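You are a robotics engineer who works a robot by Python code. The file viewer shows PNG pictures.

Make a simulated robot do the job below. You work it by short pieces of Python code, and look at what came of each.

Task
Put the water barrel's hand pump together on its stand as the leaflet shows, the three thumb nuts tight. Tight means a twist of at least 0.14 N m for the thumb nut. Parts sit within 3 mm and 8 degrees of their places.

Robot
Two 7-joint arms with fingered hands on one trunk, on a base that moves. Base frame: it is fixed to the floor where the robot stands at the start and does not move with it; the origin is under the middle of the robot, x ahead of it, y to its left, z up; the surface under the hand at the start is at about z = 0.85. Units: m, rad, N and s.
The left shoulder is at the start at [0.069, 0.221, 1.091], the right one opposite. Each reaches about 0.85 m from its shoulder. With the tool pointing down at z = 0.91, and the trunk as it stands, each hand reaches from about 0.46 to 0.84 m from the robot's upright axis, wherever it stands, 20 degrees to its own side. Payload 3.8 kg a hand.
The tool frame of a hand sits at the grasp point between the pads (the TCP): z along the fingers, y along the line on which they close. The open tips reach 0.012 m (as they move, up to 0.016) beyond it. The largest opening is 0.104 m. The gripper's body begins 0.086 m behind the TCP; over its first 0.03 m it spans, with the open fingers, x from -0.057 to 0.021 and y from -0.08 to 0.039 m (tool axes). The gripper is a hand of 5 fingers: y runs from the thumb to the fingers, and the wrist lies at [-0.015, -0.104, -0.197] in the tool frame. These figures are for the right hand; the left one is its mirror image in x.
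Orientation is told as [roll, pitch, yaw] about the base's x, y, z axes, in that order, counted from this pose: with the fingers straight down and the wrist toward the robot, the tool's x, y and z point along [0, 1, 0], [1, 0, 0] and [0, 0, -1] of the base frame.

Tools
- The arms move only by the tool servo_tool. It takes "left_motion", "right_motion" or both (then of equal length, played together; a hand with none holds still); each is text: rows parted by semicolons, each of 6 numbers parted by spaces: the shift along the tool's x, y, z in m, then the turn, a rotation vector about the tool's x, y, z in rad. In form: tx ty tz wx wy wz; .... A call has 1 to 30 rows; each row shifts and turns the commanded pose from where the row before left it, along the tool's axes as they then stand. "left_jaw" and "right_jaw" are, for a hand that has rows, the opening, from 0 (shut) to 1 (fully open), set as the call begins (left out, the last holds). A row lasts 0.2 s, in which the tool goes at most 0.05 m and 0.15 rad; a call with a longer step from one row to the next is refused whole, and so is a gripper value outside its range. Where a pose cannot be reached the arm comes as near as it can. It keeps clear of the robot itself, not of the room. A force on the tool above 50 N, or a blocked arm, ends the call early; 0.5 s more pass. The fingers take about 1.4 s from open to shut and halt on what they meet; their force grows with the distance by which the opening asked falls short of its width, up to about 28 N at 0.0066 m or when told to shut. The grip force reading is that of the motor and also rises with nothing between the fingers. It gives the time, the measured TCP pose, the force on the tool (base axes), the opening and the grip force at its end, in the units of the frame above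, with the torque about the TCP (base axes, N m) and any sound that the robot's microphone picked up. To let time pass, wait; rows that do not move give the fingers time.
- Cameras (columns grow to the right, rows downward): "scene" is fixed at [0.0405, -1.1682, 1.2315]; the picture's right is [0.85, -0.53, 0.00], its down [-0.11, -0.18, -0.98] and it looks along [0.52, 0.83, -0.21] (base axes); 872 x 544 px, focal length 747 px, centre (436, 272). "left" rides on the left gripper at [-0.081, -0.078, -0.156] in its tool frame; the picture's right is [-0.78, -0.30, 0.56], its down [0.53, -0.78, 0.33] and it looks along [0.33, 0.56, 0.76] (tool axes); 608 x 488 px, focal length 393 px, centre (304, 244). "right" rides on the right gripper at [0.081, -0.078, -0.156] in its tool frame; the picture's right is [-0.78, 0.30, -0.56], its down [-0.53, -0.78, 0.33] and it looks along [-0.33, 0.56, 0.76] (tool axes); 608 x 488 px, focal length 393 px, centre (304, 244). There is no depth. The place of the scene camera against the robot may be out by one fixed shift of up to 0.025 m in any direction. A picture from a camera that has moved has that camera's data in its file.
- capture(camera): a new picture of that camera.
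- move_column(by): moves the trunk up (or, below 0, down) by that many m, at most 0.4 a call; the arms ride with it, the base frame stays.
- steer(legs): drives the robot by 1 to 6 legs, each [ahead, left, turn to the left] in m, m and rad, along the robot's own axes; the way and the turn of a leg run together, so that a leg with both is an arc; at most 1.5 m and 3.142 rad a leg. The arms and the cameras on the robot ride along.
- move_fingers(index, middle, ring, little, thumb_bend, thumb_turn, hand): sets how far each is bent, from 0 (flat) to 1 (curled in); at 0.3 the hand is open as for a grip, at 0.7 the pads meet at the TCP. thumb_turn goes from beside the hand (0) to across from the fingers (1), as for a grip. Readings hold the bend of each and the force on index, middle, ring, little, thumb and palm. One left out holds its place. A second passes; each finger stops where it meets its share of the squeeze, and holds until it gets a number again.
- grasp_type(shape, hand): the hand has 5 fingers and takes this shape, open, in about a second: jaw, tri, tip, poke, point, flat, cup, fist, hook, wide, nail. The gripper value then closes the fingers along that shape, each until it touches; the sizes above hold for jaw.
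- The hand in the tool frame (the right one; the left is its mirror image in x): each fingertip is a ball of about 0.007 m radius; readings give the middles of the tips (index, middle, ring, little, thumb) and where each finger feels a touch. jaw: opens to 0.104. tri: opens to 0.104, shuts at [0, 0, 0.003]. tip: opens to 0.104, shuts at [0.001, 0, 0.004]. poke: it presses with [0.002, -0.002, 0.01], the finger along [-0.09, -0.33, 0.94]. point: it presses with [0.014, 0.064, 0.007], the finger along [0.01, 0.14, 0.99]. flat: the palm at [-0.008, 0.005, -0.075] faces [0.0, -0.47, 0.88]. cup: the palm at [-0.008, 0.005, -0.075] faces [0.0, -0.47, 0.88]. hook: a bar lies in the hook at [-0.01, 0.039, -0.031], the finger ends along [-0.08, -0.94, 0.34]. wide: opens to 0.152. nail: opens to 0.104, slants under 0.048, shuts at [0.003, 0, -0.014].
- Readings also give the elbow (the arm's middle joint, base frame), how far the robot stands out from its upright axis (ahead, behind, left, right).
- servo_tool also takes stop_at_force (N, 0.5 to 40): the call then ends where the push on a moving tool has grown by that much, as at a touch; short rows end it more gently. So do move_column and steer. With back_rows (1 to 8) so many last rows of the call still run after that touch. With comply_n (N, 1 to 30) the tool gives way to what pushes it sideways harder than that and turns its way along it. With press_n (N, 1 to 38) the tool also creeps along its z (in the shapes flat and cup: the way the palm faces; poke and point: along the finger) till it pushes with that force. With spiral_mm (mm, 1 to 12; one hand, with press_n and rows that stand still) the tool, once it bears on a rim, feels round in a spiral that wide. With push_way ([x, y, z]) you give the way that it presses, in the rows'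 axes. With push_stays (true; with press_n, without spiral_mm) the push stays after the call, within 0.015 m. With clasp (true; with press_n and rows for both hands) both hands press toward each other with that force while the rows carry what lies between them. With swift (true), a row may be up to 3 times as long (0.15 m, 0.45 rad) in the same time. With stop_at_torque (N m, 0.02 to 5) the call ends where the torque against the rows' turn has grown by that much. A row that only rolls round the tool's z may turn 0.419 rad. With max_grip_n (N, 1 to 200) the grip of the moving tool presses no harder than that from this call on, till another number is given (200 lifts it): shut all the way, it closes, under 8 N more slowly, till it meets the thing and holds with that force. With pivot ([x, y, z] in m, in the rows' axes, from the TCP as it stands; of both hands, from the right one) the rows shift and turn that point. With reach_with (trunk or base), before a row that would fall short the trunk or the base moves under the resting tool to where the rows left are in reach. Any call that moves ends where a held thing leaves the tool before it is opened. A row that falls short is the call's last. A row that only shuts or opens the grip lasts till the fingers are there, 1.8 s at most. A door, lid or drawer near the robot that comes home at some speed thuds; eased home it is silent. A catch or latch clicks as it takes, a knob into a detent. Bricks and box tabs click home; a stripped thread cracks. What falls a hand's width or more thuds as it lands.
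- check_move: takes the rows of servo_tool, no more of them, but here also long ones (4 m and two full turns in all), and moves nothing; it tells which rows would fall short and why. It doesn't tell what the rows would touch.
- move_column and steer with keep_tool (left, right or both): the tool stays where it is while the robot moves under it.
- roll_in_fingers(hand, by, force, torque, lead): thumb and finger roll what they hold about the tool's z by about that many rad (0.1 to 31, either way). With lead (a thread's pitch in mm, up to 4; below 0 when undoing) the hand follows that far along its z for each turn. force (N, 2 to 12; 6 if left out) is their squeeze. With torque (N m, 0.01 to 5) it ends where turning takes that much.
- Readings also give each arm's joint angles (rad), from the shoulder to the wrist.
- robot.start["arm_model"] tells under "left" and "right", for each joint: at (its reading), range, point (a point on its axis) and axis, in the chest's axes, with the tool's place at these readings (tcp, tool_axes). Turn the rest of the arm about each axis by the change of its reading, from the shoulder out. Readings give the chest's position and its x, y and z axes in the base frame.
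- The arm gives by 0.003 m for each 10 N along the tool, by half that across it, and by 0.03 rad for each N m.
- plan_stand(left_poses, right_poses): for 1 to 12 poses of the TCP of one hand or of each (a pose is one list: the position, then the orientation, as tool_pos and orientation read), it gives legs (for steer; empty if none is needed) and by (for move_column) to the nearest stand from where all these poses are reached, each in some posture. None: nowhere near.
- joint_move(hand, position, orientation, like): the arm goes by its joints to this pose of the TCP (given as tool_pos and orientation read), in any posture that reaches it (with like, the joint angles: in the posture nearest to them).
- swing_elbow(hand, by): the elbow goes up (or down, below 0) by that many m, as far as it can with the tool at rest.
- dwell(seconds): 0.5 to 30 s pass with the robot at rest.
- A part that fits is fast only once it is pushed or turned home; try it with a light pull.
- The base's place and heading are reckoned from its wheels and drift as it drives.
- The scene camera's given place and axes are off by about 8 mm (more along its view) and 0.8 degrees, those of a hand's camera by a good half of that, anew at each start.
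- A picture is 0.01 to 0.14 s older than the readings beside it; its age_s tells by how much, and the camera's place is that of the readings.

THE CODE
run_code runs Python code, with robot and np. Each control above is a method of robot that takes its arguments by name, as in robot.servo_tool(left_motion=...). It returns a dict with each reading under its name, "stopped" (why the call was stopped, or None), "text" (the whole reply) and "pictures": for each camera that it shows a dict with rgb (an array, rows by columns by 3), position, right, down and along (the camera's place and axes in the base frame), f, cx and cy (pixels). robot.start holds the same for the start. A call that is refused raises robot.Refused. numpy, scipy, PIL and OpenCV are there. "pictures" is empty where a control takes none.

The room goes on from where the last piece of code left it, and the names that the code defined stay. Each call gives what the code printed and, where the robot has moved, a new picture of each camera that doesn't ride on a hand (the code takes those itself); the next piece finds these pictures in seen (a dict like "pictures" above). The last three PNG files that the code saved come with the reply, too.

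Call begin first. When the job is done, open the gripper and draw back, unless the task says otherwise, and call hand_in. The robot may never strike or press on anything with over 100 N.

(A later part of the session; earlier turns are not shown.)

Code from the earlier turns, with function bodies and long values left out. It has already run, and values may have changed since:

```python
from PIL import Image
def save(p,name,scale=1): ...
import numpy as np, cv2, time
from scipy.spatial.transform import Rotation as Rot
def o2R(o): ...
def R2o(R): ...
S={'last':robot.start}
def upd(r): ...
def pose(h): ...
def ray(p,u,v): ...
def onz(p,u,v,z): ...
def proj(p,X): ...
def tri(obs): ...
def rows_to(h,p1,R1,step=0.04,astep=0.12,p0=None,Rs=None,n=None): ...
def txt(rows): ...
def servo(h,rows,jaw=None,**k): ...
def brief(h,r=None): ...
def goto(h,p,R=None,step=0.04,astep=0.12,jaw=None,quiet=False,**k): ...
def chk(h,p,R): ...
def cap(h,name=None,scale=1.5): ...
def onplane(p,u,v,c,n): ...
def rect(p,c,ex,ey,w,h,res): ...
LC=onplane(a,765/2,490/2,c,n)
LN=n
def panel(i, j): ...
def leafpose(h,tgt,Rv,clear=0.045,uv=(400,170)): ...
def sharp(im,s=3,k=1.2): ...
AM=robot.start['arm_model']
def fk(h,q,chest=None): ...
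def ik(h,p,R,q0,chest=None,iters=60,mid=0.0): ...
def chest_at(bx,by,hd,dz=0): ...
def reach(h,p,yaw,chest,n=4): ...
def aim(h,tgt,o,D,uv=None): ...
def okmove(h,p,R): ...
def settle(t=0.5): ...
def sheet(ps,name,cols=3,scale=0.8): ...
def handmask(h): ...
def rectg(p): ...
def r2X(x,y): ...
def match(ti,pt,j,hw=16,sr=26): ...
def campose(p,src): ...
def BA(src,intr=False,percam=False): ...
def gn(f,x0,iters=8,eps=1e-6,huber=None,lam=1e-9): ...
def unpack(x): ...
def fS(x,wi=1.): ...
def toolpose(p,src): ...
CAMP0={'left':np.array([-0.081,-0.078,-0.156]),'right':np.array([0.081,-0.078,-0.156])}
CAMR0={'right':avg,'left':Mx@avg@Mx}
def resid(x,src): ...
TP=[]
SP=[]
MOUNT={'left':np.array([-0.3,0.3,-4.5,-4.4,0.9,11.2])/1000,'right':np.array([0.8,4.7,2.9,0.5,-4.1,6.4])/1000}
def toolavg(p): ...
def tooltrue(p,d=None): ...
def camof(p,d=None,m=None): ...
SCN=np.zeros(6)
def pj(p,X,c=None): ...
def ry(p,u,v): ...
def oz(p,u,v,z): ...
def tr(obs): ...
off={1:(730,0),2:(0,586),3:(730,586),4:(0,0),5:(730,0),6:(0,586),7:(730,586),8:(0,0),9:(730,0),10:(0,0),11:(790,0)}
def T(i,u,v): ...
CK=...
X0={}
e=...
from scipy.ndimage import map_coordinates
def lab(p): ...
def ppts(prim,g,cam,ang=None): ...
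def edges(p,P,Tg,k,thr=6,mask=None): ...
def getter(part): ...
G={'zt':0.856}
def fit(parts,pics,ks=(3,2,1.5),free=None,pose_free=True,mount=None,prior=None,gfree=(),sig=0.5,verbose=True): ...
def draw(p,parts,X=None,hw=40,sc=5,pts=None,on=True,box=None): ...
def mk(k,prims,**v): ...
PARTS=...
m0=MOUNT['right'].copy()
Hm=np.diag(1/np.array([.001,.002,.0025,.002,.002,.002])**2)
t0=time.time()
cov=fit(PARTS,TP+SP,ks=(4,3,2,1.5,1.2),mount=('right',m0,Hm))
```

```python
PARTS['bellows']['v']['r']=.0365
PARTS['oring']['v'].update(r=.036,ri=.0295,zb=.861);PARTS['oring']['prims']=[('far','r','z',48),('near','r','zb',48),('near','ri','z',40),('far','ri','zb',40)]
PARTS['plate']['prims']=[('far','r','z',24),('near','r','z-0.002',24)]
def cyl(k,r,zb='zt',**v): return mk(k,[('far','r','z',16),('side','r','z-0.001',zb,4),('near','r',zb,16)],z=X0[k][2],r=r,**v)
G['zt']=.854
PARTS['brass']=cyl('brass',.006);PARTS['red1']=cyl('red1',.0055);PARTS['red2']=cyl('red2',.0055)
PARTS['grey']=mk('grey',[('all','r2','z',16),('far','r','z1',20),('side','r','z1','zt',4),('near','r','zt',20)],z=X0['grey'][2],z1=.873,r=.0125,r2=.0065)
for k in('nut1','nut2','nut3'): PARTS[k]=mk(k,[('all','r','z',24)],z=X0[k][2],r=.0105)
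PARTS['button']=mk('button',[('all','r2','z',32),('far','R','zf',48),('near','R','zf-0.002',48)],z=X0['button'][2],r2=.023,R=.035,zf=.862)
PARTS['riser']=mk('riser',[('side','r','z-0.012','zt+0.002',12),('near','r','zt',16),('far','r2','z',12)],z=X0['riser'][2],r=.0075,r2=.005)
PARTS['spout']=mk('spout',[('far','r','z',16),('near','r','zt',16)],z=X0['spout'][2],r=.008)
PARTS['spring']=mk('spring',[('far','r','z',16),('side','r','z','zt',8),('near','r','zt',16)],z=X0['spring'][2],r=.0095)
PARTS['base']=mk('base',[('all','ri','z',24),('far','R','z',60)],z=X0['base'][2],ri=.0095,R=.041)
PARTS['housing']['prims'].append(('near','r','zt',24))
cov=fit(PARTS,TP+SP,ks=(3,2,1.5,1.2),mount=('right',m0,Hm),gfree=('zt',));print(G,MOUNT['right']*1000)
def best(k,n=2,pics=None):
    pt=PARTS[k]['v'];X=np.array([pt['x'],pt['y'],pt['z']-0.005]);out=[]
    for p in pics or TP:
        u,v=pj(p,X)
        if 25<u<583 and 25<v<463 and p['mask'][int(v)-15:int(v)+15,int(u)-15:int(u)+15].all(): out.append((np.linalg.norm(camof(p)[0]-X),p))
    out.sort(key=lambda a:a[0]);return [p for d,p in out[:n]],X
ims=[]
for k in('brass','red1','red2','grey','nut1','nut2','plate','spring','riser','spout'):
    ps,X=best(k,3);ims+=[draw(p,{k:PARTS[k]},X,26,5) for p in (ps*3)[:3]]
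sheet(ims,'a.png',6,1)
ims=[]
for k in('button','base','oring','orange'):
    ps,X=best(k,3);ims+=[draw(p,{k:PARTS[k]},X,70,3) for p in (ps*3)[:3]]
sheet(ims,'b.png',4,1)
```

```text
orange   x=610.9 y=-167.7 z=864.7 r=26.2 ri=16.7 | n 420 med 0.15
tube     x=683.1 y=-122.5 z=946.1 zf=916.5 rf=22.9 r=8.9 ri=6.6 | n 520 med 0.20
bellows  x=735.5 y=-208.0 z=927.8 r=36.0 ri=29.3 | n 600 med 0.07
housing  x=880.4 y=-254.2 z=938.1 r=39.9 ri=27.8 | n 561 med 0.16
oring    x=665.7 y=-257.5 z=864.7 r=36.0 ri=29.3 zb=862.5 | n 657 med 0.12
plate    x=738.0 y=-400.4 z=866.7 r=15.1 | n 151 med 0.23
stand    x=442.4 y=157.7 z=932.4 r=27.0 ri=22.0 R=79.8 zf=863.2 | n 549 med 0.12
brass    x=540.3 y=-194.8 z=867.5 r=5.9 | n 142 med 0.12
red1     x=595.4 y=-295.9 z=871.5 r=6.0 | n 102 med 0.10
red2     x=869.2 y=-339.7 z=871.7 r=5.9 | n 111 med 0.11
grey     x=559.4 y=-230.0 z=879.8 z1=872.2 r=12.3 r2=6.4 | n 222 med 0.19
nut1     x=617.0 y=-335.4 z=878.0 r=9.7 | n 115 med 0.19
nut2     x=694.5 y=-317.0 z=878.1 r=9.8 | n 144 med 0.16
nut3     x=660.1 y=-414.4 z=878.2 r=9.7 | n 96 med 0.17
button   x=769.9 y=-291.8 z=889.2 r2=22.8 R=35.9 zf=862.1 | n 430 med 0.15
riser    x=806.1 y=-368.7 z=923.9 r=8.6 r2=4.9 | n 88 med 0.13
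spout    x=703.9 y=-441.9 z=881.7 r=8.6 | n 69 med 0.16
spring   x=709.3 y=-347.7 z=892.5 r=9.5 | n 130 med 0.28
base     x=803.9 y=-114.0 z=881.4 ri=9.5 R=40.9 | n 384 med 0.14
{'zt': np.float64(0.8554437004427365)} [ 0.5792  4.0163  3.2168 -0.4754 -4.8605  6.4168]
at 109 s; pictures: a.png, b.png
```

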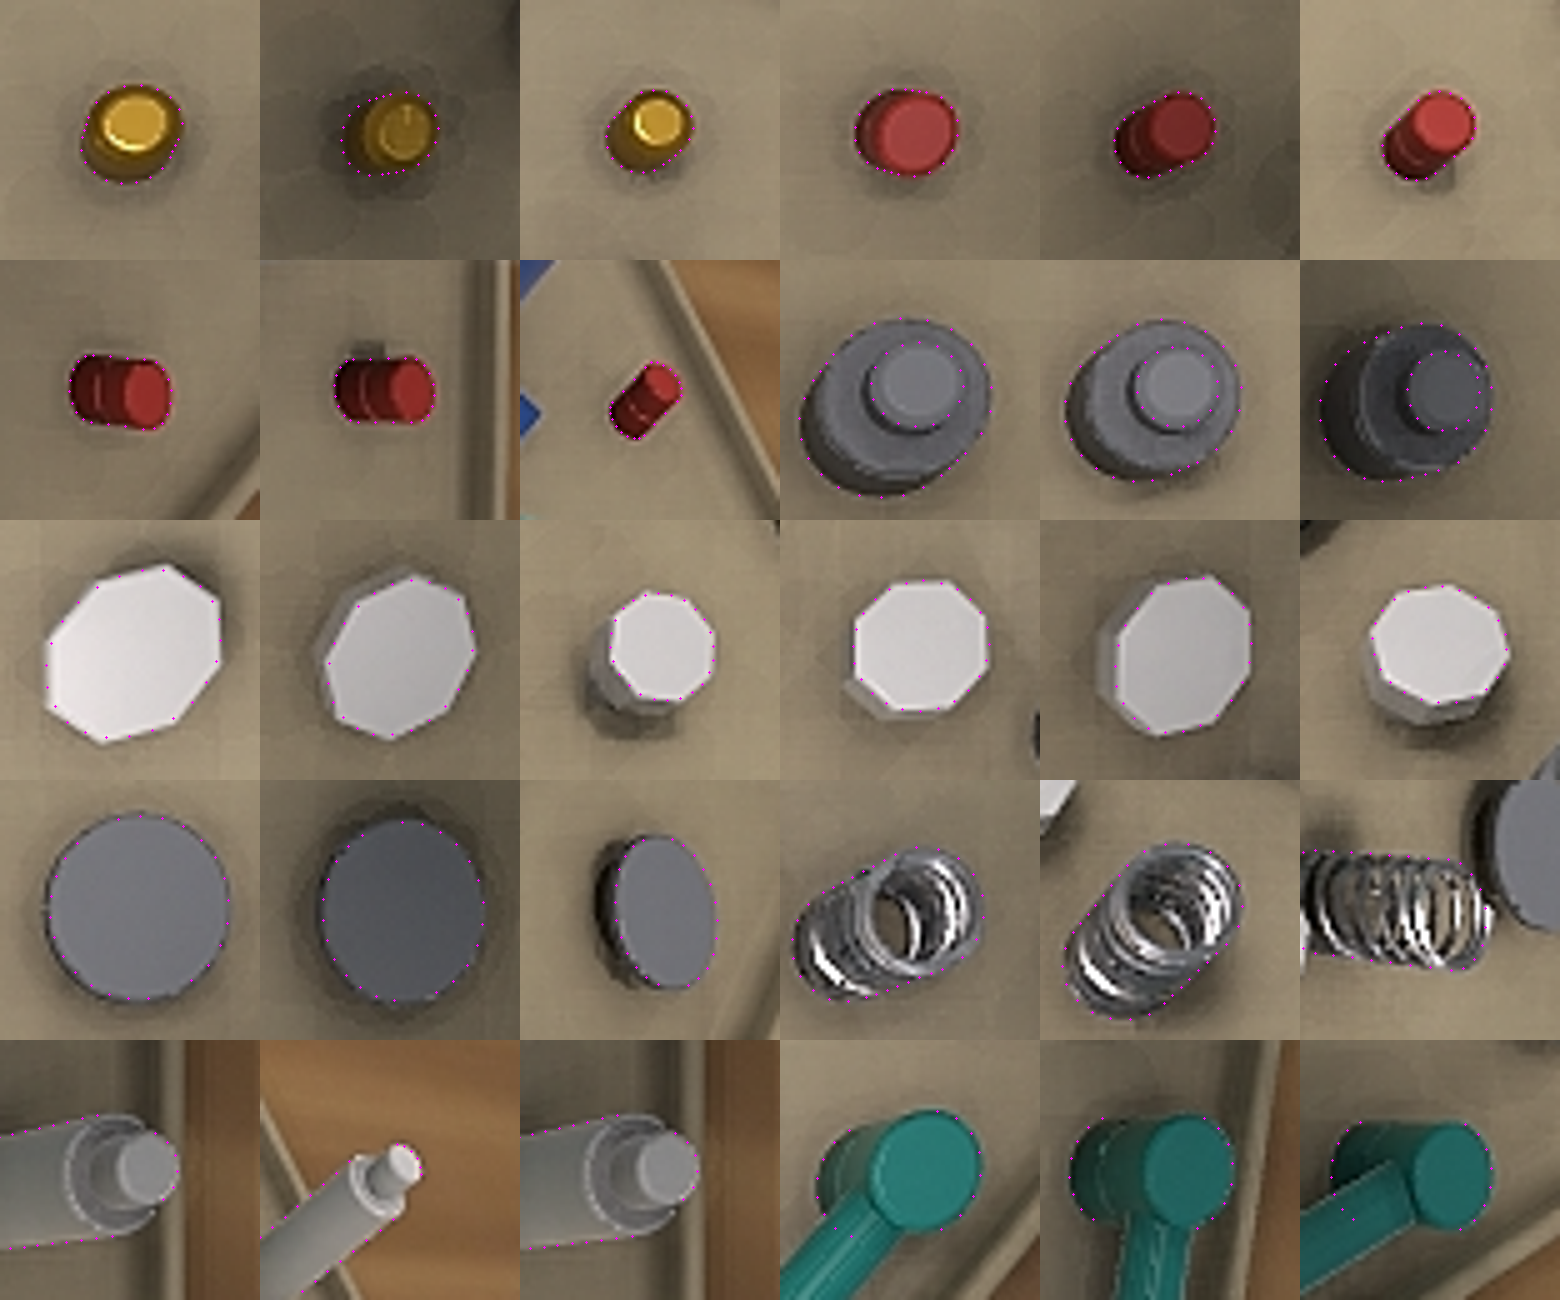

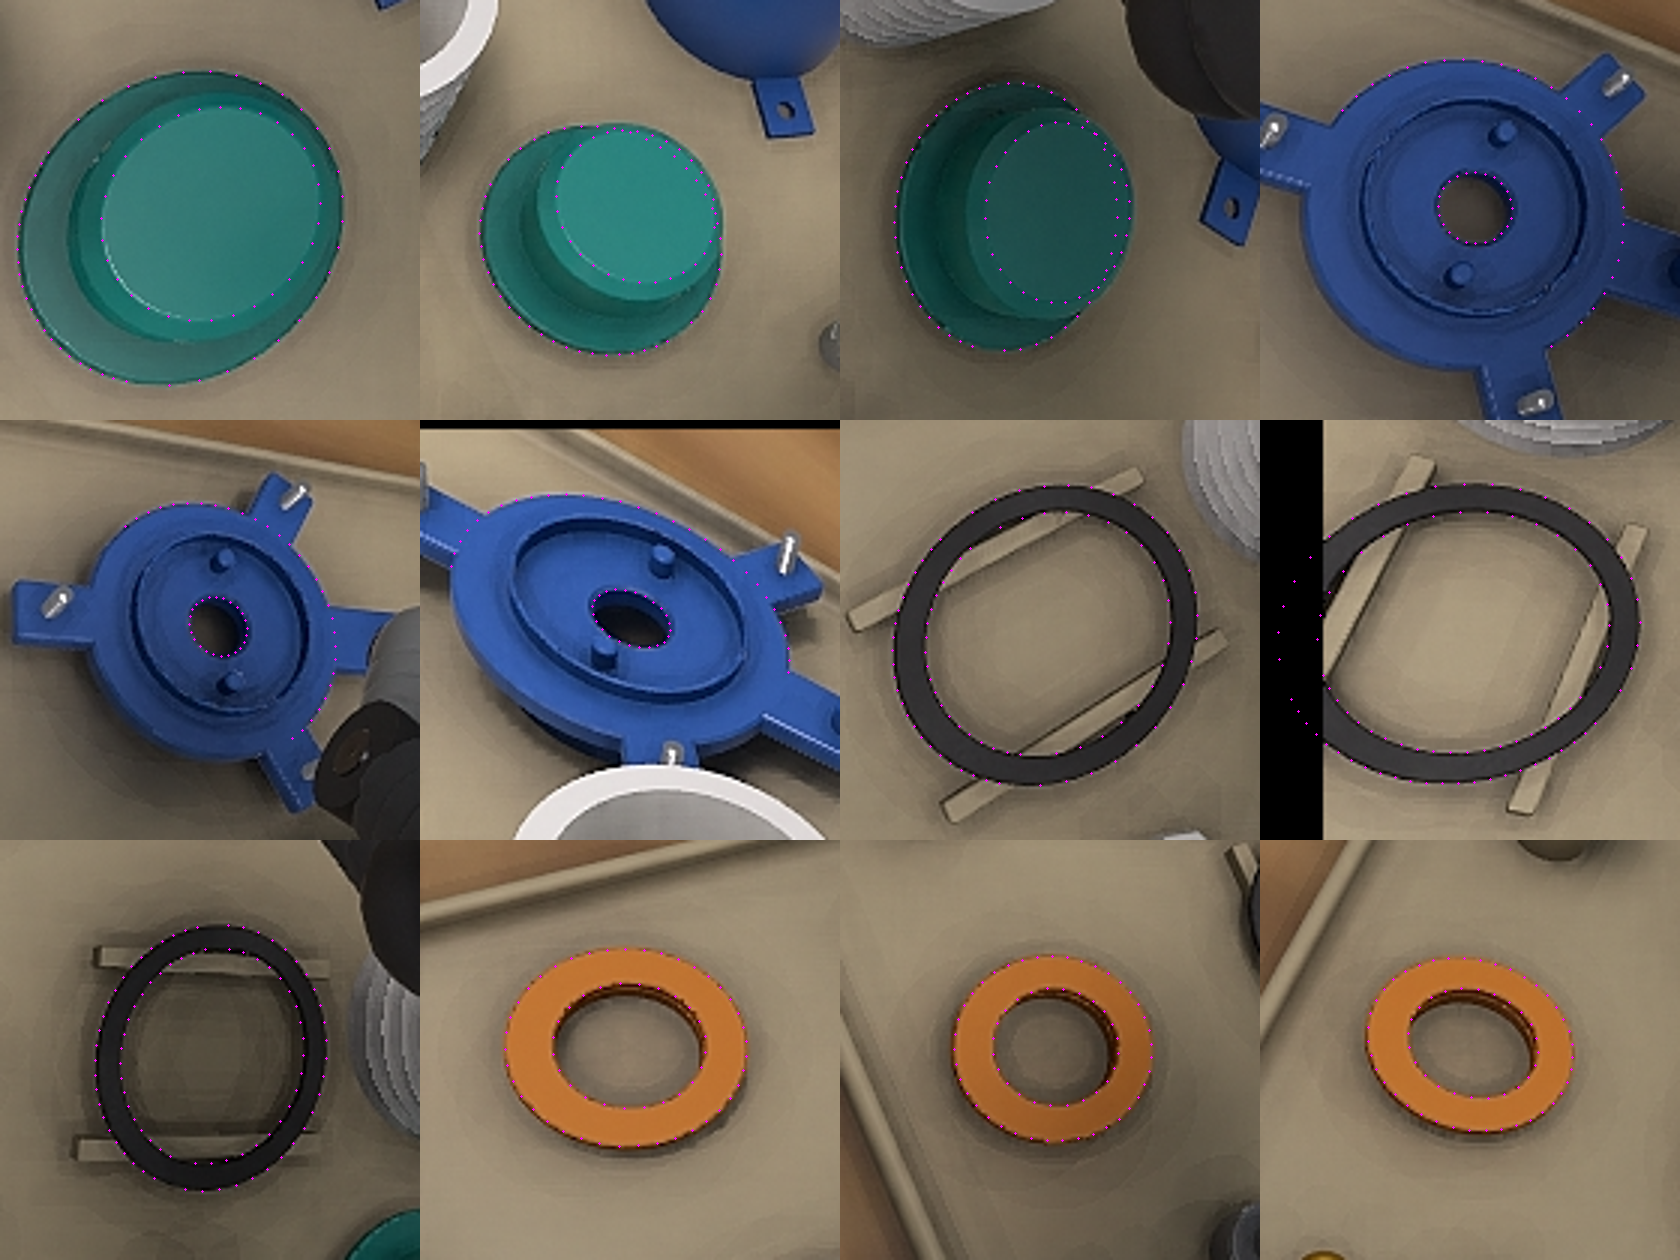

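```python
# left mount, tied to the refined right mount
def resid2(x): return (resid(x,'pic')+resid(x,'tool'))/2
x,cov_=gn(lambda x:np.r_[(resid2(x)/([.00048]*3+[.0009]*3)).ravel(),x[7:13]/([.004]*3+[.008]*3),(x[13:]-MOUNT['right'])/[.0003,.0003,.001,.0006,.0006,.0006]],np.zeros(19),4)
print(x[7:].reshape(2,6)*1000,np.sqrt(np.diag(cov_))[7:13]*1000);MOUNT['left']=x[7:13].copy()
sc=cap('scene')
cl={'orange':(412.3,331.3),'tube':(436,271.3),'bellows':(490.5,288.8),'housing':(577.3,276.8),'button':(539.3,321.8),'oring':(472,340.5),'nut1':(473.8,350.5),'nut2':(509.7,338.3),'nut3':(532.7,360.5),'riser':(591.3,306.8),'stand':(245.5,265.8),'red1':(446.2,349.5),'red2':(606.7,328.8)}
PX=np.array([[PARTS[k]['v'][n] for n in 'xyz'] for k in cl]);UV=np.array(list(cl.values()))
SCN,_=gn(lambda d:np.r_[(pj(sc,PX,camof(sc,d))-UV).ravel()/0.6,d/([.02]*3+[.015]*3)],np.zeros(6),5);print(SCN,np.abs(pj(sc,PX)-UV).max())
Image.fromarray(draw(sc,PARTS,box=(360,255,270,150),sc=6)).save('a.png')
goto('right',[0.58,-0.15,1.05],[0,0,0.3],quiet=True)
def jaw(h,w,n=1,**k):
    return servo(h,[np.zeros(6)]*n,jaw=np.clip(w/0.104,0,1),**k)
ims=[]
for shape in('tip','tri'):
    upd(robot.grasp_type(shape=shape,hand='right'))
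    for w in(0.08,0.05,0.02,0.01):
        r=jaw('right',w);print(shape,w,r['time_s'],r['right_width'],r['right_bend'],r['right_fingertips'])
        if w in(0.05,0.02): ims.append(cap('right')['rgb']);ims.append(cv2.resize(cap('scene')['rgb'][100:283,320:548],(608,488),interpolation=cv2.INTER_CUBIC))
sheet(ims,'b.png',4,0.7)
```

```text
[[-0.3508 -0.0214 -4.9398 -4.7242  1.1415 11.8337]
 [ 0.6504  4.2103  2.4836  0.0835 -4.575   6.7506]] [0.3059 0.359  0.6229 0.5367 0.5035 0.5237]
[ 0.0032 -0.0079 -0.0184 -0.0007  0.0015  0.0149] 1.446566490489431
tip 0.08 114.0 0.0788 [0.39, 0.93, 0.95, 0.96, 0.4, 0.99] [[0.0002, 0.0473, 0.0038], [-0.0088, -0.0036, -0.0473], [-0.0243, -0.0071, -0.0549], [-0.0362, -0.0072, -0.0618], [0.0007, -0.0475, 0.0039]]
tip 0.05 115.0 0.0442 [0.55, 0.93, 0.96, 0.97, 0.53, 1.0] [[0.0012, 0.0263, 0.0036], [-0.0091, -0.0044, -0.0488], [-0.0242, -0.007, -0.0566], [-0.0353, -0.0079, -0.0634], [0.0014, -0.028, 0.0018]]
tip 0.02 116.8 0.017 [0.63, 0.93, 0.95, 0.96, 0.63, 1.0] [[0.0005, 0.0162, 0.0047], [-0.0087, -0.0041, -0.0469], [-0.0242, -0.007, -0.0566], [-0.0371, -0.0076, -0.0614], [-0.0005, -0.0176, 0.0028]]
tip 0.01 118.1 0.0104 [0.71, 0.94, 0.97, 0.98, 0.67, 1.0] [[0.0023, 0.0067, 0.0018], [-0.0089, -0.0046, -0.0493], [-0.0252, -0.0062, -0.0582], [-0.0371, -0.0078, -0.0641], [0.0004, -0.006, 0.001]]
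tri 0.08 121.0 0.0826 [0.39, 0.4, 0.95, 0.96, 0.38, 0.99] [[0.0093, 0.0474, 0.0043], [-0.0093, 0.0471, 0.0039], [-0.0251, -0.0077, -0.0547], [-0.0372, -0.0089, -0.0614], [-0.0004, -0.0469, 0.0039]]
tri 0.05 122.3 0.0485 [0.51, 0.51, 0.95, 0.96, 0.51, 1.0] [[0.0086, 0.0314, 0.004], [-0.0085, 0.0325, 0.004], [-0.0251, -0.0077, -0.0547], [-0.0363, -0.0081, -0.0623], [0.0, -0.0319, 0.0029]]
tri 0.02 123.8 0.0171 [0.64, 0.64, 0.95, 0.96, 0.64, 1.0] [[0.0086, 0.0149, 0.0041], [-0.0093, 0.0159, 0.0038], [-0.025, -0.0066, -0.0562], [-0.0364, -0.0088, -0.0619], [-0.0002, -0.0147, 0.003]]
tri 0.01 124.7 0.0125 [0.69, 0.69, 0.95, 0.97, 0.65, 1.0] [[0.0079, 0.0119, 0.0029], [-0.0086, 0.009, 0.0021], [-0.025, -0.0066, -0.0562], [-0.0364, -0.0088, -0.0619], [0.0007, -0.0072, 0.0006]]
at 125 s; pictures: scene, a.png, b.png
```

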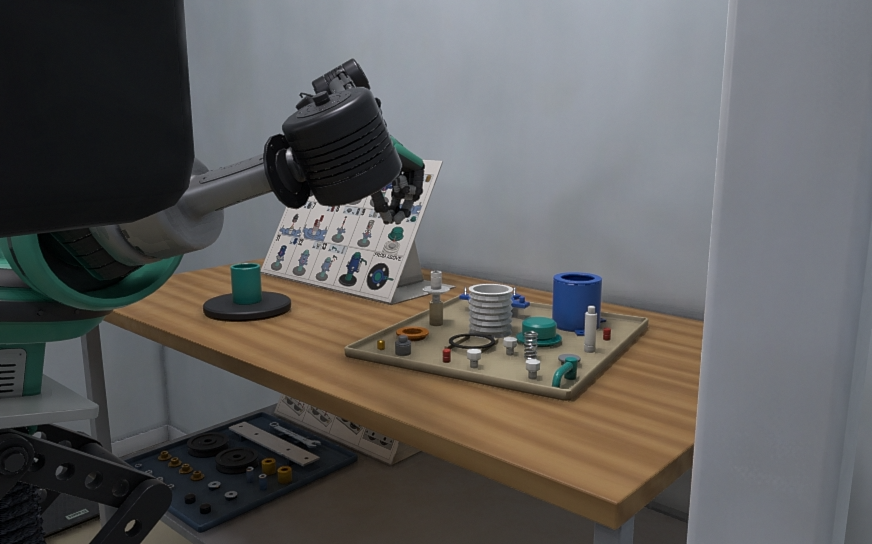

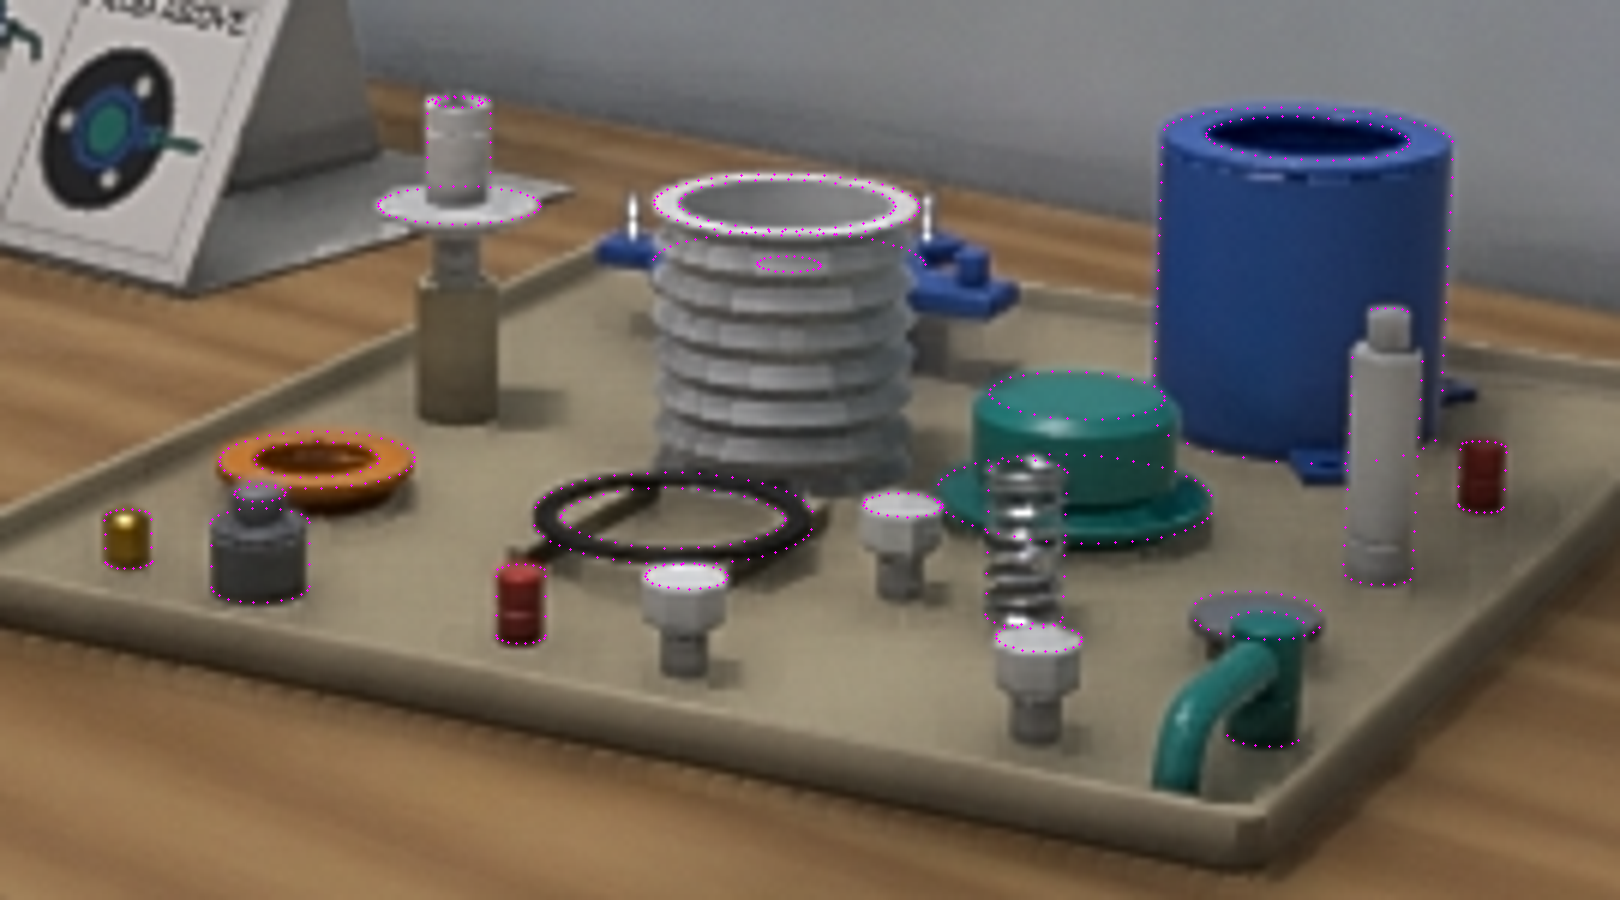

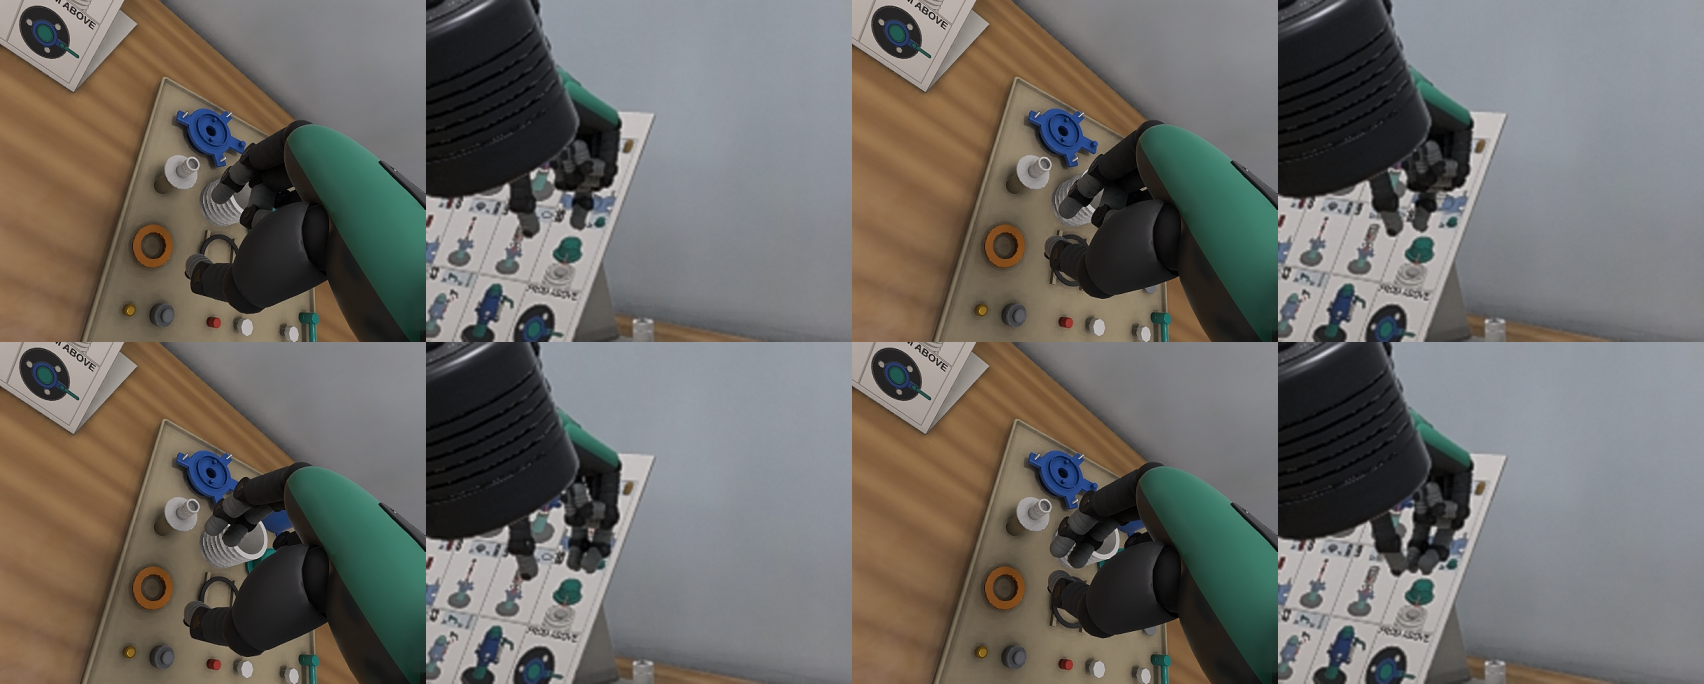

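```python
def chest_now(): return np.array(S['last']['chest position']),np.array(S['last']['chest axes']).T
def handpts(h,t,R):
    sx=-1 if h=='left' else 1
    box=[[sx*x,y,z] for x in(-0.058,0.028) for y in(-0.052,0.041) for z in(-0.129,-0.012)]+[[sx*.081+a,-.078+b,-.156+c] for a in(-.025,.025) for b in(-.025,.025) for c in(-.03,.02)]+[[-sx*.015+a,-.104+b,-.197+c] for a in(-.05,.05) for b in(-.05,.05) for c in(-.05,.05)]
    return t+np.array(box)@R.T
def viewposes(h,tgt,azs,els,D,uvs,rolls=np.radians(np.arange(-180,180,20)),zmin=0.89,keep=0.10,axis=None):
    out=[];q0=np.array(S['last'][h+'_joint angles']);ch=chest_now();lo,hi=np.array(AM[h]['range']).T
    axis=np.array(tgt[:2]) if axis is None else axis
    for az in azs:
      for el in els:
        w=-np.array([np.cos(az)*np.cos(el),np.sin(az)*np.cos(el),np.sin(el)]);C_=np.array(tgt)-w*D
        for uv in uvs:
            d=CAMR0[h]@np.array([(uv[0]-304)/392.7,(uv[1]-244)/392.7,1]);d/=np.linalg.norm(d)
            Rb=Rot.align_vectors([w],[d])[0].as_matrix()
            for ro in rolls:
                R=Rot.from_rotvec(w*ro).as_matrix()@Rb;t=C_-R@CAMP0[h];W=handpts(h,t,R)
                da=np.linalg.norm(W[:,:2]-axis,axis=1).min()
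                if W[:,2].min()<zmin or da<keep or ((W-LC)@LN).min()<0.04: continue
                q,e=ik(h,t,R,q0,ch,40)
                if e<1e-3:
                    el_=fk(h,q,ch)[2][3]
                    out.append(dict(t=t,R=R,q=q,az=az,el=el,uv=uv,m=np.minimum(q-lo,hi-q).min(),da=da,zmin=W[:,2].min(),elbow=el_))
    return out
AX=np.array([PARTS['stand']['v']['x'],PARTS['stand']['v']['y']])
t0=time.time()
VP=viewposes('left',[*AX,0.97],np.radians([85,105,125]),np.radians([18,28]),0.27,[(440,170),(480,260),(360,110)],keep=0.11)
print(time.time()-t0,len(VP))
for i,v in enumerate(VP):
    if v['m']>0.1: print(i,round(np.degrees(v['az'])),round(np.degrees(v['el'])),v['uv'],v['t'].round(3),R2o(v['R']).round(2),'m %.2f da %.3f zmin %.3f'%(v['m'],v['da'],v['zmin']),v['elbow'].round(2))
```

```text
0.19548940658569336 24
0 85 18 (480, 260) [0.375 0.264 0.974] [-1.94  1.43 -0.49] m 0.29 da 0.117 zmin 0.919 [0.05 0.43 1.1 ]
1 85 18 (480, 260) [0.369 0.256 1.   ] [ 1.77  1.36 -2.95] m 0.29 da 0.117 zmin 0.949 [0.05 0.43 1.1 ]
2 85 28 (480, 260) [0.375 0.262 0.99 ] [-0.81  1.39  0.62] m 0.43 da 0.116 zmin 0.943 [0.04 0.43 1.11]
3 85 28 (480, 260) [0.39  0.272 0.968] [-1.21  1.1   0.07] m 0.41 da 0.119 zmin 0.909 [0.05 0.43 1.1 ]
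7 105 18 (480, 260) [0.344 0.22  1.018] [ 1.61  1.15 -2.69] m 0.29 da 0.111 zmin 0.967 [-0.04  0.42  1.09]
8 105 18 (480, 260) [0.34  0.228 0.991] [ 2.05  1.47 -2.36] m 0.37 da 0.120 zmin 0.941 [-0.06  0.42  1.09]
9 105 18 (480, 260) [0.345 0.238 0.965] [-1.75  1.33  0.01] m 0.38 da 0.115 zmin 0.906 [-0.06  0.42  1.09]
11 105 28 (480, 260) [0.344 0.235 0.987] [-0.93  1.35  0.83] m 0.43 da 0.118 zmin 0.938 [-0.05  0.42  1.09]
12 105 28 (480, 260) [0.356 0.249 0.966] [-1.22  1.06  0.38] m 0.49 da 0.119 zmin 0.905 [-0.05  0.42  1.09]
18 125 18 (480, 260) [0.327 0.206 0.954] [-1.64  1.18  0.41] m 0.10 da 0.114 zmin 0.891 [-0.14  0.37  1.05]
20 125 28 (480, 260) [0.334 0.221 0.96 ] [-1.24  0.96  0.66] m 0.11 da 0.119 zmin 0.897 [-0.13  0.38  1.06]
21 125 28 (480, 260) [0.396 0.273 0.947] [-1.07  0.05  0.22] m 0.40 da 0.122 zmin 0.900 [-0.07  0.41  1.07]
22 125 28 (480, 260) [0.42  0.281 0.96 ] [-0.93 -0.22  0.05] m 0.17 da 0.119 zmin 0.910 [-0.04  0.42  1.08]
at 125 s; pictures: none, as the robot has not moved
```

```python
VP=viewposes('left',[*AX,0.975],np.radians([100,115]),np.radians([20,26]),0.29,[(470,230),(490,300),(450,160)],rolls=np.radians(np.arange(-180,180,10)),keep=0.12,zmin=0.91)
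for i,v in enumerate(VP):
    if v['m']>0.25: print(i,round(np.degrees(v['az'])),round(np.degrees(v['el'])),v['uv'],v['t'].round(3),R2o(v['R']).round(2),'m %.2f da %.3f zmin %.3f'%(v['m'],v['da'],v['zmin']),v['elbow'].round(2))
```

```text
1 100 20 (470, 230) [0.342 0.249 1.021] [ 2.16  1.42 -2.34] m 0.27 da 0.132 zmin 0.966 [-0.03  0.42  1.09]
2 100 20 (470, 230) [0.341 0.254 1.007] [-2.74  1.48 -1.02] m 0.29 da 0.131 zmin 0.953 [-0.03  0.42  1.09]
3 100 20 (470, 230) [0.343 0.259 0.994] [-1.93  1.36 -0.28] m 0.30 da 0.131 zmin 0.932 [-0.03  0.42  1.09]
4 100 20 (470, 230) [0.347 0.265 0.981] [-1.72  1.2  -0.13] m 0.29 da 0.130 zmin 0.915 [-0.03  0.42  1.09]
9 100 20 (490, 300) [0.344 0.253 1.009] [1.25 1.26 3.14] m 0.40 da 0.130 zmin 0.963 [-0.02  0.43  1.1 ]
10 100 20 (490, 300) [0.345 0.258 0.996] [1.03 1.41 2.86] m 0.44 da 0.134 zmin 0.952 [-0.03  0.42  1.1 ]
11 100 20 (490, 300) [0.349 0.263 0.983] [-0.38  1.49  1.4 ] m 0.46 da 0.138 zmin 0.941 [-0.04  0.42  1.09]
12 100 20 (490, 300) [0.355 0.269 0.971] [-1.22  1.37  0.5 ] m 0.46 da 0.141 zmin 0.921 [-0.04  0.42  1.09]
17 100 20 (490, 300) [0.348 0.244 1.035] [ 1.32  0.93 -2.97] m 0.27 da 0.123 zmin 0.988 [-0.    0.43  1.12]
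18 100 20 (490, 300) [0.344 0.248 1.022] [ 1.3   1.09 -3.04] m 0.35 da 0.126 zmin 0.975 [-0.01  0.43  1.1 ]
26 100 26 (470, 230) [0.343 0.243 1.033] [ 1.43  1.42 -3.06] m 0.35 da 0.124 zmin 0.989 [-0.03  0.42  1.1 ]
27 100 26 (470, 230) [0.342 0.249 1.02 ] [-0.56  1.55  1.17] m 0.38 da 0.131 zmin 0.979 [-0.03  0.42  1.1 ]
28 100 26 (470, 230) [0.343 0.256 1.007] [-1.41  1.4   0.24] m 0.39 da 0.132 zmin 0.958 [-0.03  0.42  1.1 ]
29 100 26 (470, 230) [0.347 0.263 0.995] [-1.42  1.24  0.15] m 0.39 da 0.131 zmin 0.938 [-0.03  0.42  1.09]
30 100 26 (470, 230) [0.353 0.269 0.984] [-1.4   1.09  0.09] m 0.38 da 0.131 zmin 0.922 [-0.02  0.42  1.09]
35 100 26 (490, 300) [0.344 0.248 1.022] [0.97 1.2  2.88] m 0.42 da 0.121 zmin 0.978 [-0.02  0.43  1.1 ]
36 100 26 (490, 300) [0.345 0.254 1.009] [0.66 1.33 2.51] m 0.48 da 0.126 zmin 0.967 [-0.03  0.42  1.1 ]
37 100 26 (490, 300) [0.348 0.261 0.997] [-0.06  1.39  1.73] m 0.54 da 0.130 zmin 0.958 [-0.03  0.42  1.1 ]
38 100 26 (490, 300) [0.354 0.267 0.986] [-0.76  1.33  0.96] m 0.55 da 0.135 zmin 0.939 [-0.04  0.42  1.09]
39 100 26 (490, 300) [0.362 0.274 0.976] [-1.06  1.2   0.6 ] m 0.55 da 0.138 zmin 0.921 [-0.03  0.42  1.09]
49 100 26 (450, 160) [0.333 0.265 1.   ] [-1.64  1.07 -0.25] m 0.25 da 0.127 zmin 0.932 [-0.02  0.43  1.1 ]
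54 115 20 (470, 230) [0.338 0.214 1.056] [ 1.61  1.   -2.44] m 0.27 da 0.121 zmin 1.003 [-0.07  0.41  1.08]
55 115 20 (470, 230) [0.33  0.215 1.044] [ 1.7   1.16 -2.41] m 0.31 da 0.125 zmin 0.988 [-0.09  0.41  1.08]
56 115 20 (470, 230) [0.325 0.217 1.031] [ 1.87  1.31 -2.32] m 0.30 da 0.130 zmin 0.974 [-0.1   0.4   1.08]
57 115 20 (470, 230) [0.321 0.221 1.017] [ 2.37  1.45 -1.89] m 0.29 da 0.132 zmin 0.963 [-0.1   0.4   1.07]
58 115 20 (470, 230) [0.32  0.226 1.003] [-2.38  1.45 -0.42] m 0.30 da 0.131 zmin 0.947 [-0.11  0.39  1.07]
59 115 20 (470, 230) [0.321 0.232 0.99 ] [-1.85  1.32  0.04] m 0.32 da 0.130 zmin 0.927 [-0.11  0.39  1.07]
60 115 20 (470, 230) [0.324 0.238 0.978] [-1.68  1.16  0.14] m 0.35 da 0.129 zmin 0.911 [-0.11  0.39  1.07]
63 115 20 (490, 300) [0.325 0.219 1.024] [ 1.31  1.07 -2.77] m 0.33 da 0.126 zmin 0.976 [-0.07  0.41  1.08]
64 115 20 (490, 300) [0.322 0.223 1.01 ] [ 1.26  1.24 -2.87] m 0.29 da 0.130 zmin 0.964 [-0.09  0.41  1.08]
65 115 20 (490, 300) [0.322 0.229 0.997] [ 1.08  1.39 -3.1 ] m 0.27 da 0.134 zmin 0.953 [-0.1   0.4   1.07]
66 115 20 (490, 300) [0.324 0.235 0.984] [-0.11  1.5   1.93] m 0.27 da 0.137 zmin 0.944 [-0.1   0.4   1.07]
67 115 20 (490, 300) [0.329 0.241 0.973] [-1.18  1.38  0.81] m 0.27 da 0.141 zmin 0.923 [-0.11  0.39  1.07]
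74 115 20 (450, 160) [0.307 0.225 1.01 ] [-2.2   1.22 -0.4 ] m 0.26 da 0.127 zmin 0.929 [-0.11  0.4   1.07]
75 115 20 (450, 160) [0.307 0.231 0.995] [-1.92  1.1  -0.21] m 0.27 da 0.127 zmin 0.913 [-0.1   0.4   1.07]
79 115 26 (470, 230) [0.324 0.215 1.033] [ 1.42  1.43 -2.8 ] m 0.27 da 0.124 zmin 0.988 [-0.09  0.4   1.08]
80 115 26 (470, 230) [0.322 0.221 1.02 ] [-0.82  1.54  1.16] m 0.27 da 0.131 zmin 0.978 [-0.1   0.4   1.07]
81 115 26 (470, 230) [0.321 0.227 1.007] [-1.41  1.39  0.5 ] m 0.28 da 0.132 zmin 0.957 [-0.1   0.4   1.07]
82 115 26 (470, 230) [0.323 0.235 0.995] [-1.42  1.24  0.41] m 0.31 da 0.131 zmin 0.938 [-0.1   0.4   1.07]
83 115 26 (470, 230) [0.327 0.243 0.983] [-1.4   1.08  0.35] m 0.34 da 0.131 zmin 0.921 [-0.1   0.4   1.07]
88 115 26 (490, 300) [0.325 0.218 1.024] [ 1.01  1.17 -3.09] m 0.29 da 0.121 zmin 0.980 [-0.07  0.41  1.09]
89 115 26 (490, 300) [0.323 0.224 1.012] [0.75 1.31 2.88] m 0.27 da 0.125 zmin 0.969 [-0.08  0.41  1.08]
90 115 26 (490, 300) [0.324 0.232 1.   ] [0.12 1.39 2.18] m 0.25 da 0.130 zmin 0.961 [-0.09  0.4   1.08]
91 115 26 (490, 300) [0.328 0.239 0.988] [-0.66  1.35  1.34] m 0.25 da 0.134 zmin 0.942 [-0.1   0.4   1.07]
92 115 26 (490, 300) [0.333 0.247 0.978] [-1.02  1.23  0.91] m 0.27 da 0.138 zmin 0.925 [-0.1   0.4   1.07]
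93 115 26 (490, 300) [0.341 0.255 0.969] [-1.16  1.08  0.71] m 0.29 da 0.141 zmin 0.910 [-0.1   0.4   1.07]
99 115 26 (450, 160) [0.322 0.207 1.06 ] [ 2.38  1.37 -1.89] m 0.28 da 0.121 zmin 0.997 [-0.09  0.4   1.08]
100 115 26 (450, 160) [0.315 0.211 1.046] [-3.02  1.43 -1.1 ] m 0.30 da 0.123 zmin 0.986 [-0.1   0.4   1.07]
101 115 26 (450, 160) [0.31  0.217 1.031] [-2.19  1.36 -0.35] m 0.31 da 0.125 zmin 0.965 [-0.1   0.4   1.07]
102 115 26 (450, 160) [0.308 0.224 1.016] [-1.84  1.23 -0.09] m 0.34 da 0.126 zmin 0.948 [-0.1   0.4   1.07]
103 115 26 (450, 160) [0.309 0.232 1.002] [-1.65  1.09  0.  ] m 0.37 da 0.127 zmin 0.934 [-0.1   0.4   1.07]
104 115 26 (450, 160) [0.312 0.24  0.988] [-1.53  0.95  0.03] m 0.37 da 0.127 zmin 0.921 [-0.09  0.4   1.07]
at 125 s; pictures: none, as the robot has not moved
```

```python
v=VP[11];RW=v['R'];TW=v['t']+np.array([-0.003,0.02,0.01])
ok,tx=okmove('left',[0.33,0.36,1.10],RW);print(tx[:200])
if ok:
    goto('left',[0.33,0.36,1.10],RW,astep=0.1)
    print(okmove('left',TW,RW)[1][:200])
    goto('left',TW,RW,step=0.02);settle()
    w=cap('left');print(S['last']['left_joint angles'],S['last']['left_elbow'],camof(w)[0])
    Image.fromarray(draw(w,{'s':PARTS['stand']},box=(0,0,608,488),sc=2)).save('a.png')
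```

```text
every row is in reach
left fingertips at the last pose, as now bent (base frame): [[0.324, 0.418, 1.11], [0.31, 0.415, 1.111], [0.293, 0.417, 1.114], [0.28, 0.418, 1.114], [0.346, 0.385, 1.084]]
left t 129.2 p [0.3306, 0.3618, 1.1011] o [-0.301, 1.497, 1.48] F [-0.5, -0.2, -0.5] T [0.01, -0.06, -0.01] w 0.0959 g 0.0 stop None
   err [0.0006 0.0018 0.0011] ang 0.008
every row is in reach
left fingertips at the last pose, as now bent (base frame): [[0.34, 0.34, 1.003], [0.325, 0.337, 1.003], [0.309, 0.338, 1.006], [0.296, 0.34, 1.006], [0.362, 0.306, 0.976]]
left t 131.0 p [0.3466, 0.2805, 0.9908] o [-0.435, 1.495, 1.337] F [0.0, 0.0, -0.6] T [0.01, 0.01, -0.02] w 0.0959 g 0.1 stop None
   err [ 0.0008 -0.0027 -0.0022] ang 0.007
[1.888, 1.606, -1.635, 1.866, 2.423, -1.454, 1.695] [-0.0376, 0.4214, 1.0942] [0.3925 0.4493 1.0828]
at 132 s; pictures: scene, a.png
```

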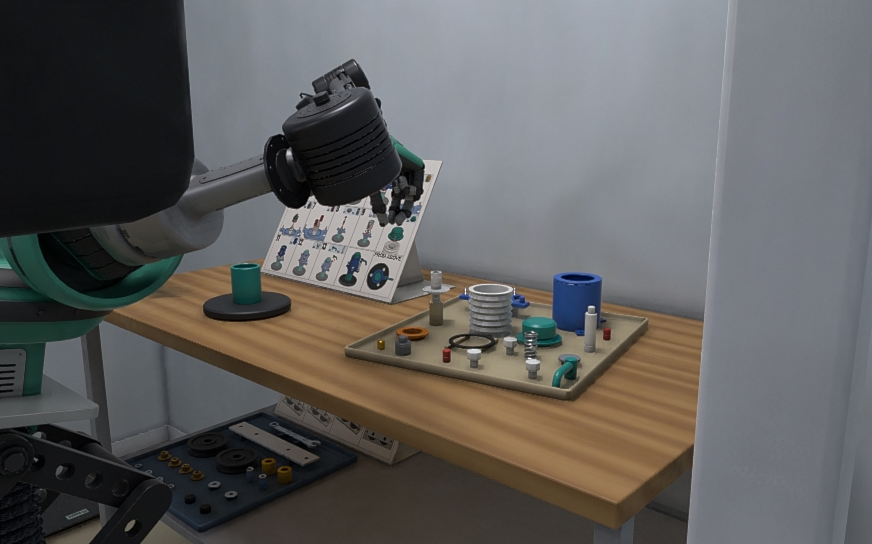

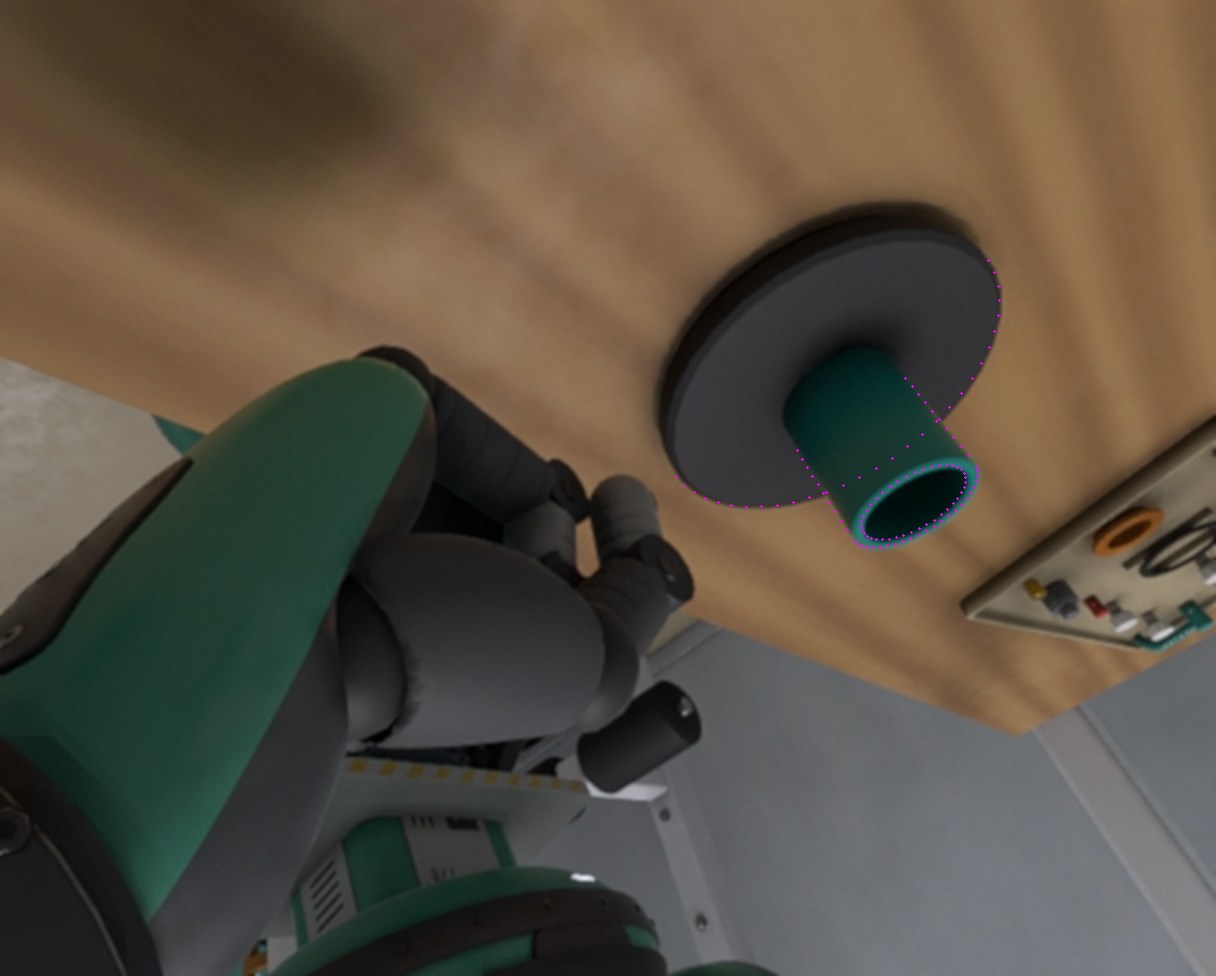

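```python
def vview(p,X,w=0.12,h=0.12,res=0.00025,parts=None,pts=None,grid=None,on=True):
    """upright virtual view centred on X; res m per px at X"""
    C_,R=camof(p);X=np.asarray(X,float);a=X-C_;a/=np.linalg.norm(a);rx=np.cross(a,[0,0,1]);rx/=np.linalg.norm(rx);dn=np.cross(a,rx)
    W=int(w/res);H=int(h/res)
    P=X+((np.arange(W)-W/2)*res)[None,:,None]*rx+((np.arange(H)-H/2)*res)[:,None,None]*dn
    uv=pj(p,P).astype(np.float32);im=cv2.remap(p['rgb'],uv[...,0],uv[...,1],cv2.INTER_CUBIC)
    if p['cam']=='left': im=sharp(im,max(1,0.0011/res),0.8)
    D=np.linalg.norm(X-C_)
    def v(Q):
        Q=np.atleast_2d(Q)-C_;z=Q@a;return np.c_[(Q@rx)/z*D/res+W/2,(Q@dn)/z*D/res+H/2]
    def dots(Q,col,r=1):
        for q in v(Q): cv2.circle(im,(int(round(q[0])),int(round(q[1]))),r,col,-1)
    if on:
        for k,pt in (parts or {}).items():
            for pr in pt['prims']: dots(ppts(pr,getter(pt),C_)[0],(255,0,255))
    if pts is not None: dots(pts,(0,255,0),2)
    if grid is not None: dots(grid,(255,255,0),1)
    return im
upd(robot.grasp_type(shape='tri',hand='right'));jaw('right',0.066)
goto('right',[*AX,1.0],[0,0,0.35],step=0.03,quiet=True);settle()
t,R=pose('right')
gr=t+np.array([[0,y,z] for y in np.arange(-.08,.081,.01) for z in np.arange(-.1,.021,.01)])@R.T
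ims=[]
for shape,wd in(('tri',0.066),('tri',0.092),('tip',0.02)):
    if shape=='tip': upd(robot.grasp_type(shape='tip',hand='right'))
    jaw('right',wd);settle(1.0);w=cap('left');print(S['last']['right_width'],S['last']['right_fingertips'])
    ims.append(vview(w,t+[0,0,0.035],.18,.16,.0003,pts=t+np.array(S['last']['right_fingertips'])@R.T,grid=gr))
sheet(ims,'a.png',3,1);print(t,S['last']['right_joint angles'],S['last']['right_elbow'])
cap('right','b.png')
```

```text
0.0666 [[0.0087, 0.0403, 0.004], [-0.0095, 0.0403, 0.004], [-0.0248, -0.007, -0.0557], [-0.0356, -0.0079, -0.0615], [-0.0001, -0.0405, 0.0035]]
0.0927 [[0.0091, 0.0524, 0.0039], [-0.0097, 0.0532, 0.0033], [-0.0248, -0.007, -0.0557], [-0.0356, -0.0079, -0.0615], [-0.0005, -0.0541, 0.003]]
0.0172 [[-0.0006, 0.0164, 0.0042], [-0.0088, -0.0046, -0.0474], [-0.0248, -0.007, -0.0557], [-0.0361, -0.0082, -0.0625], [0.0, -0.0186, 0.0036]]
[0.4405 0.1579 0.9993] [2.281, 0.108, -1.719, 1.723, 1.403, -1.4, 1.593] [0.4076, -0.2138, 1.2317]
at 145 s; pictures: scene, a.png, b.png
```

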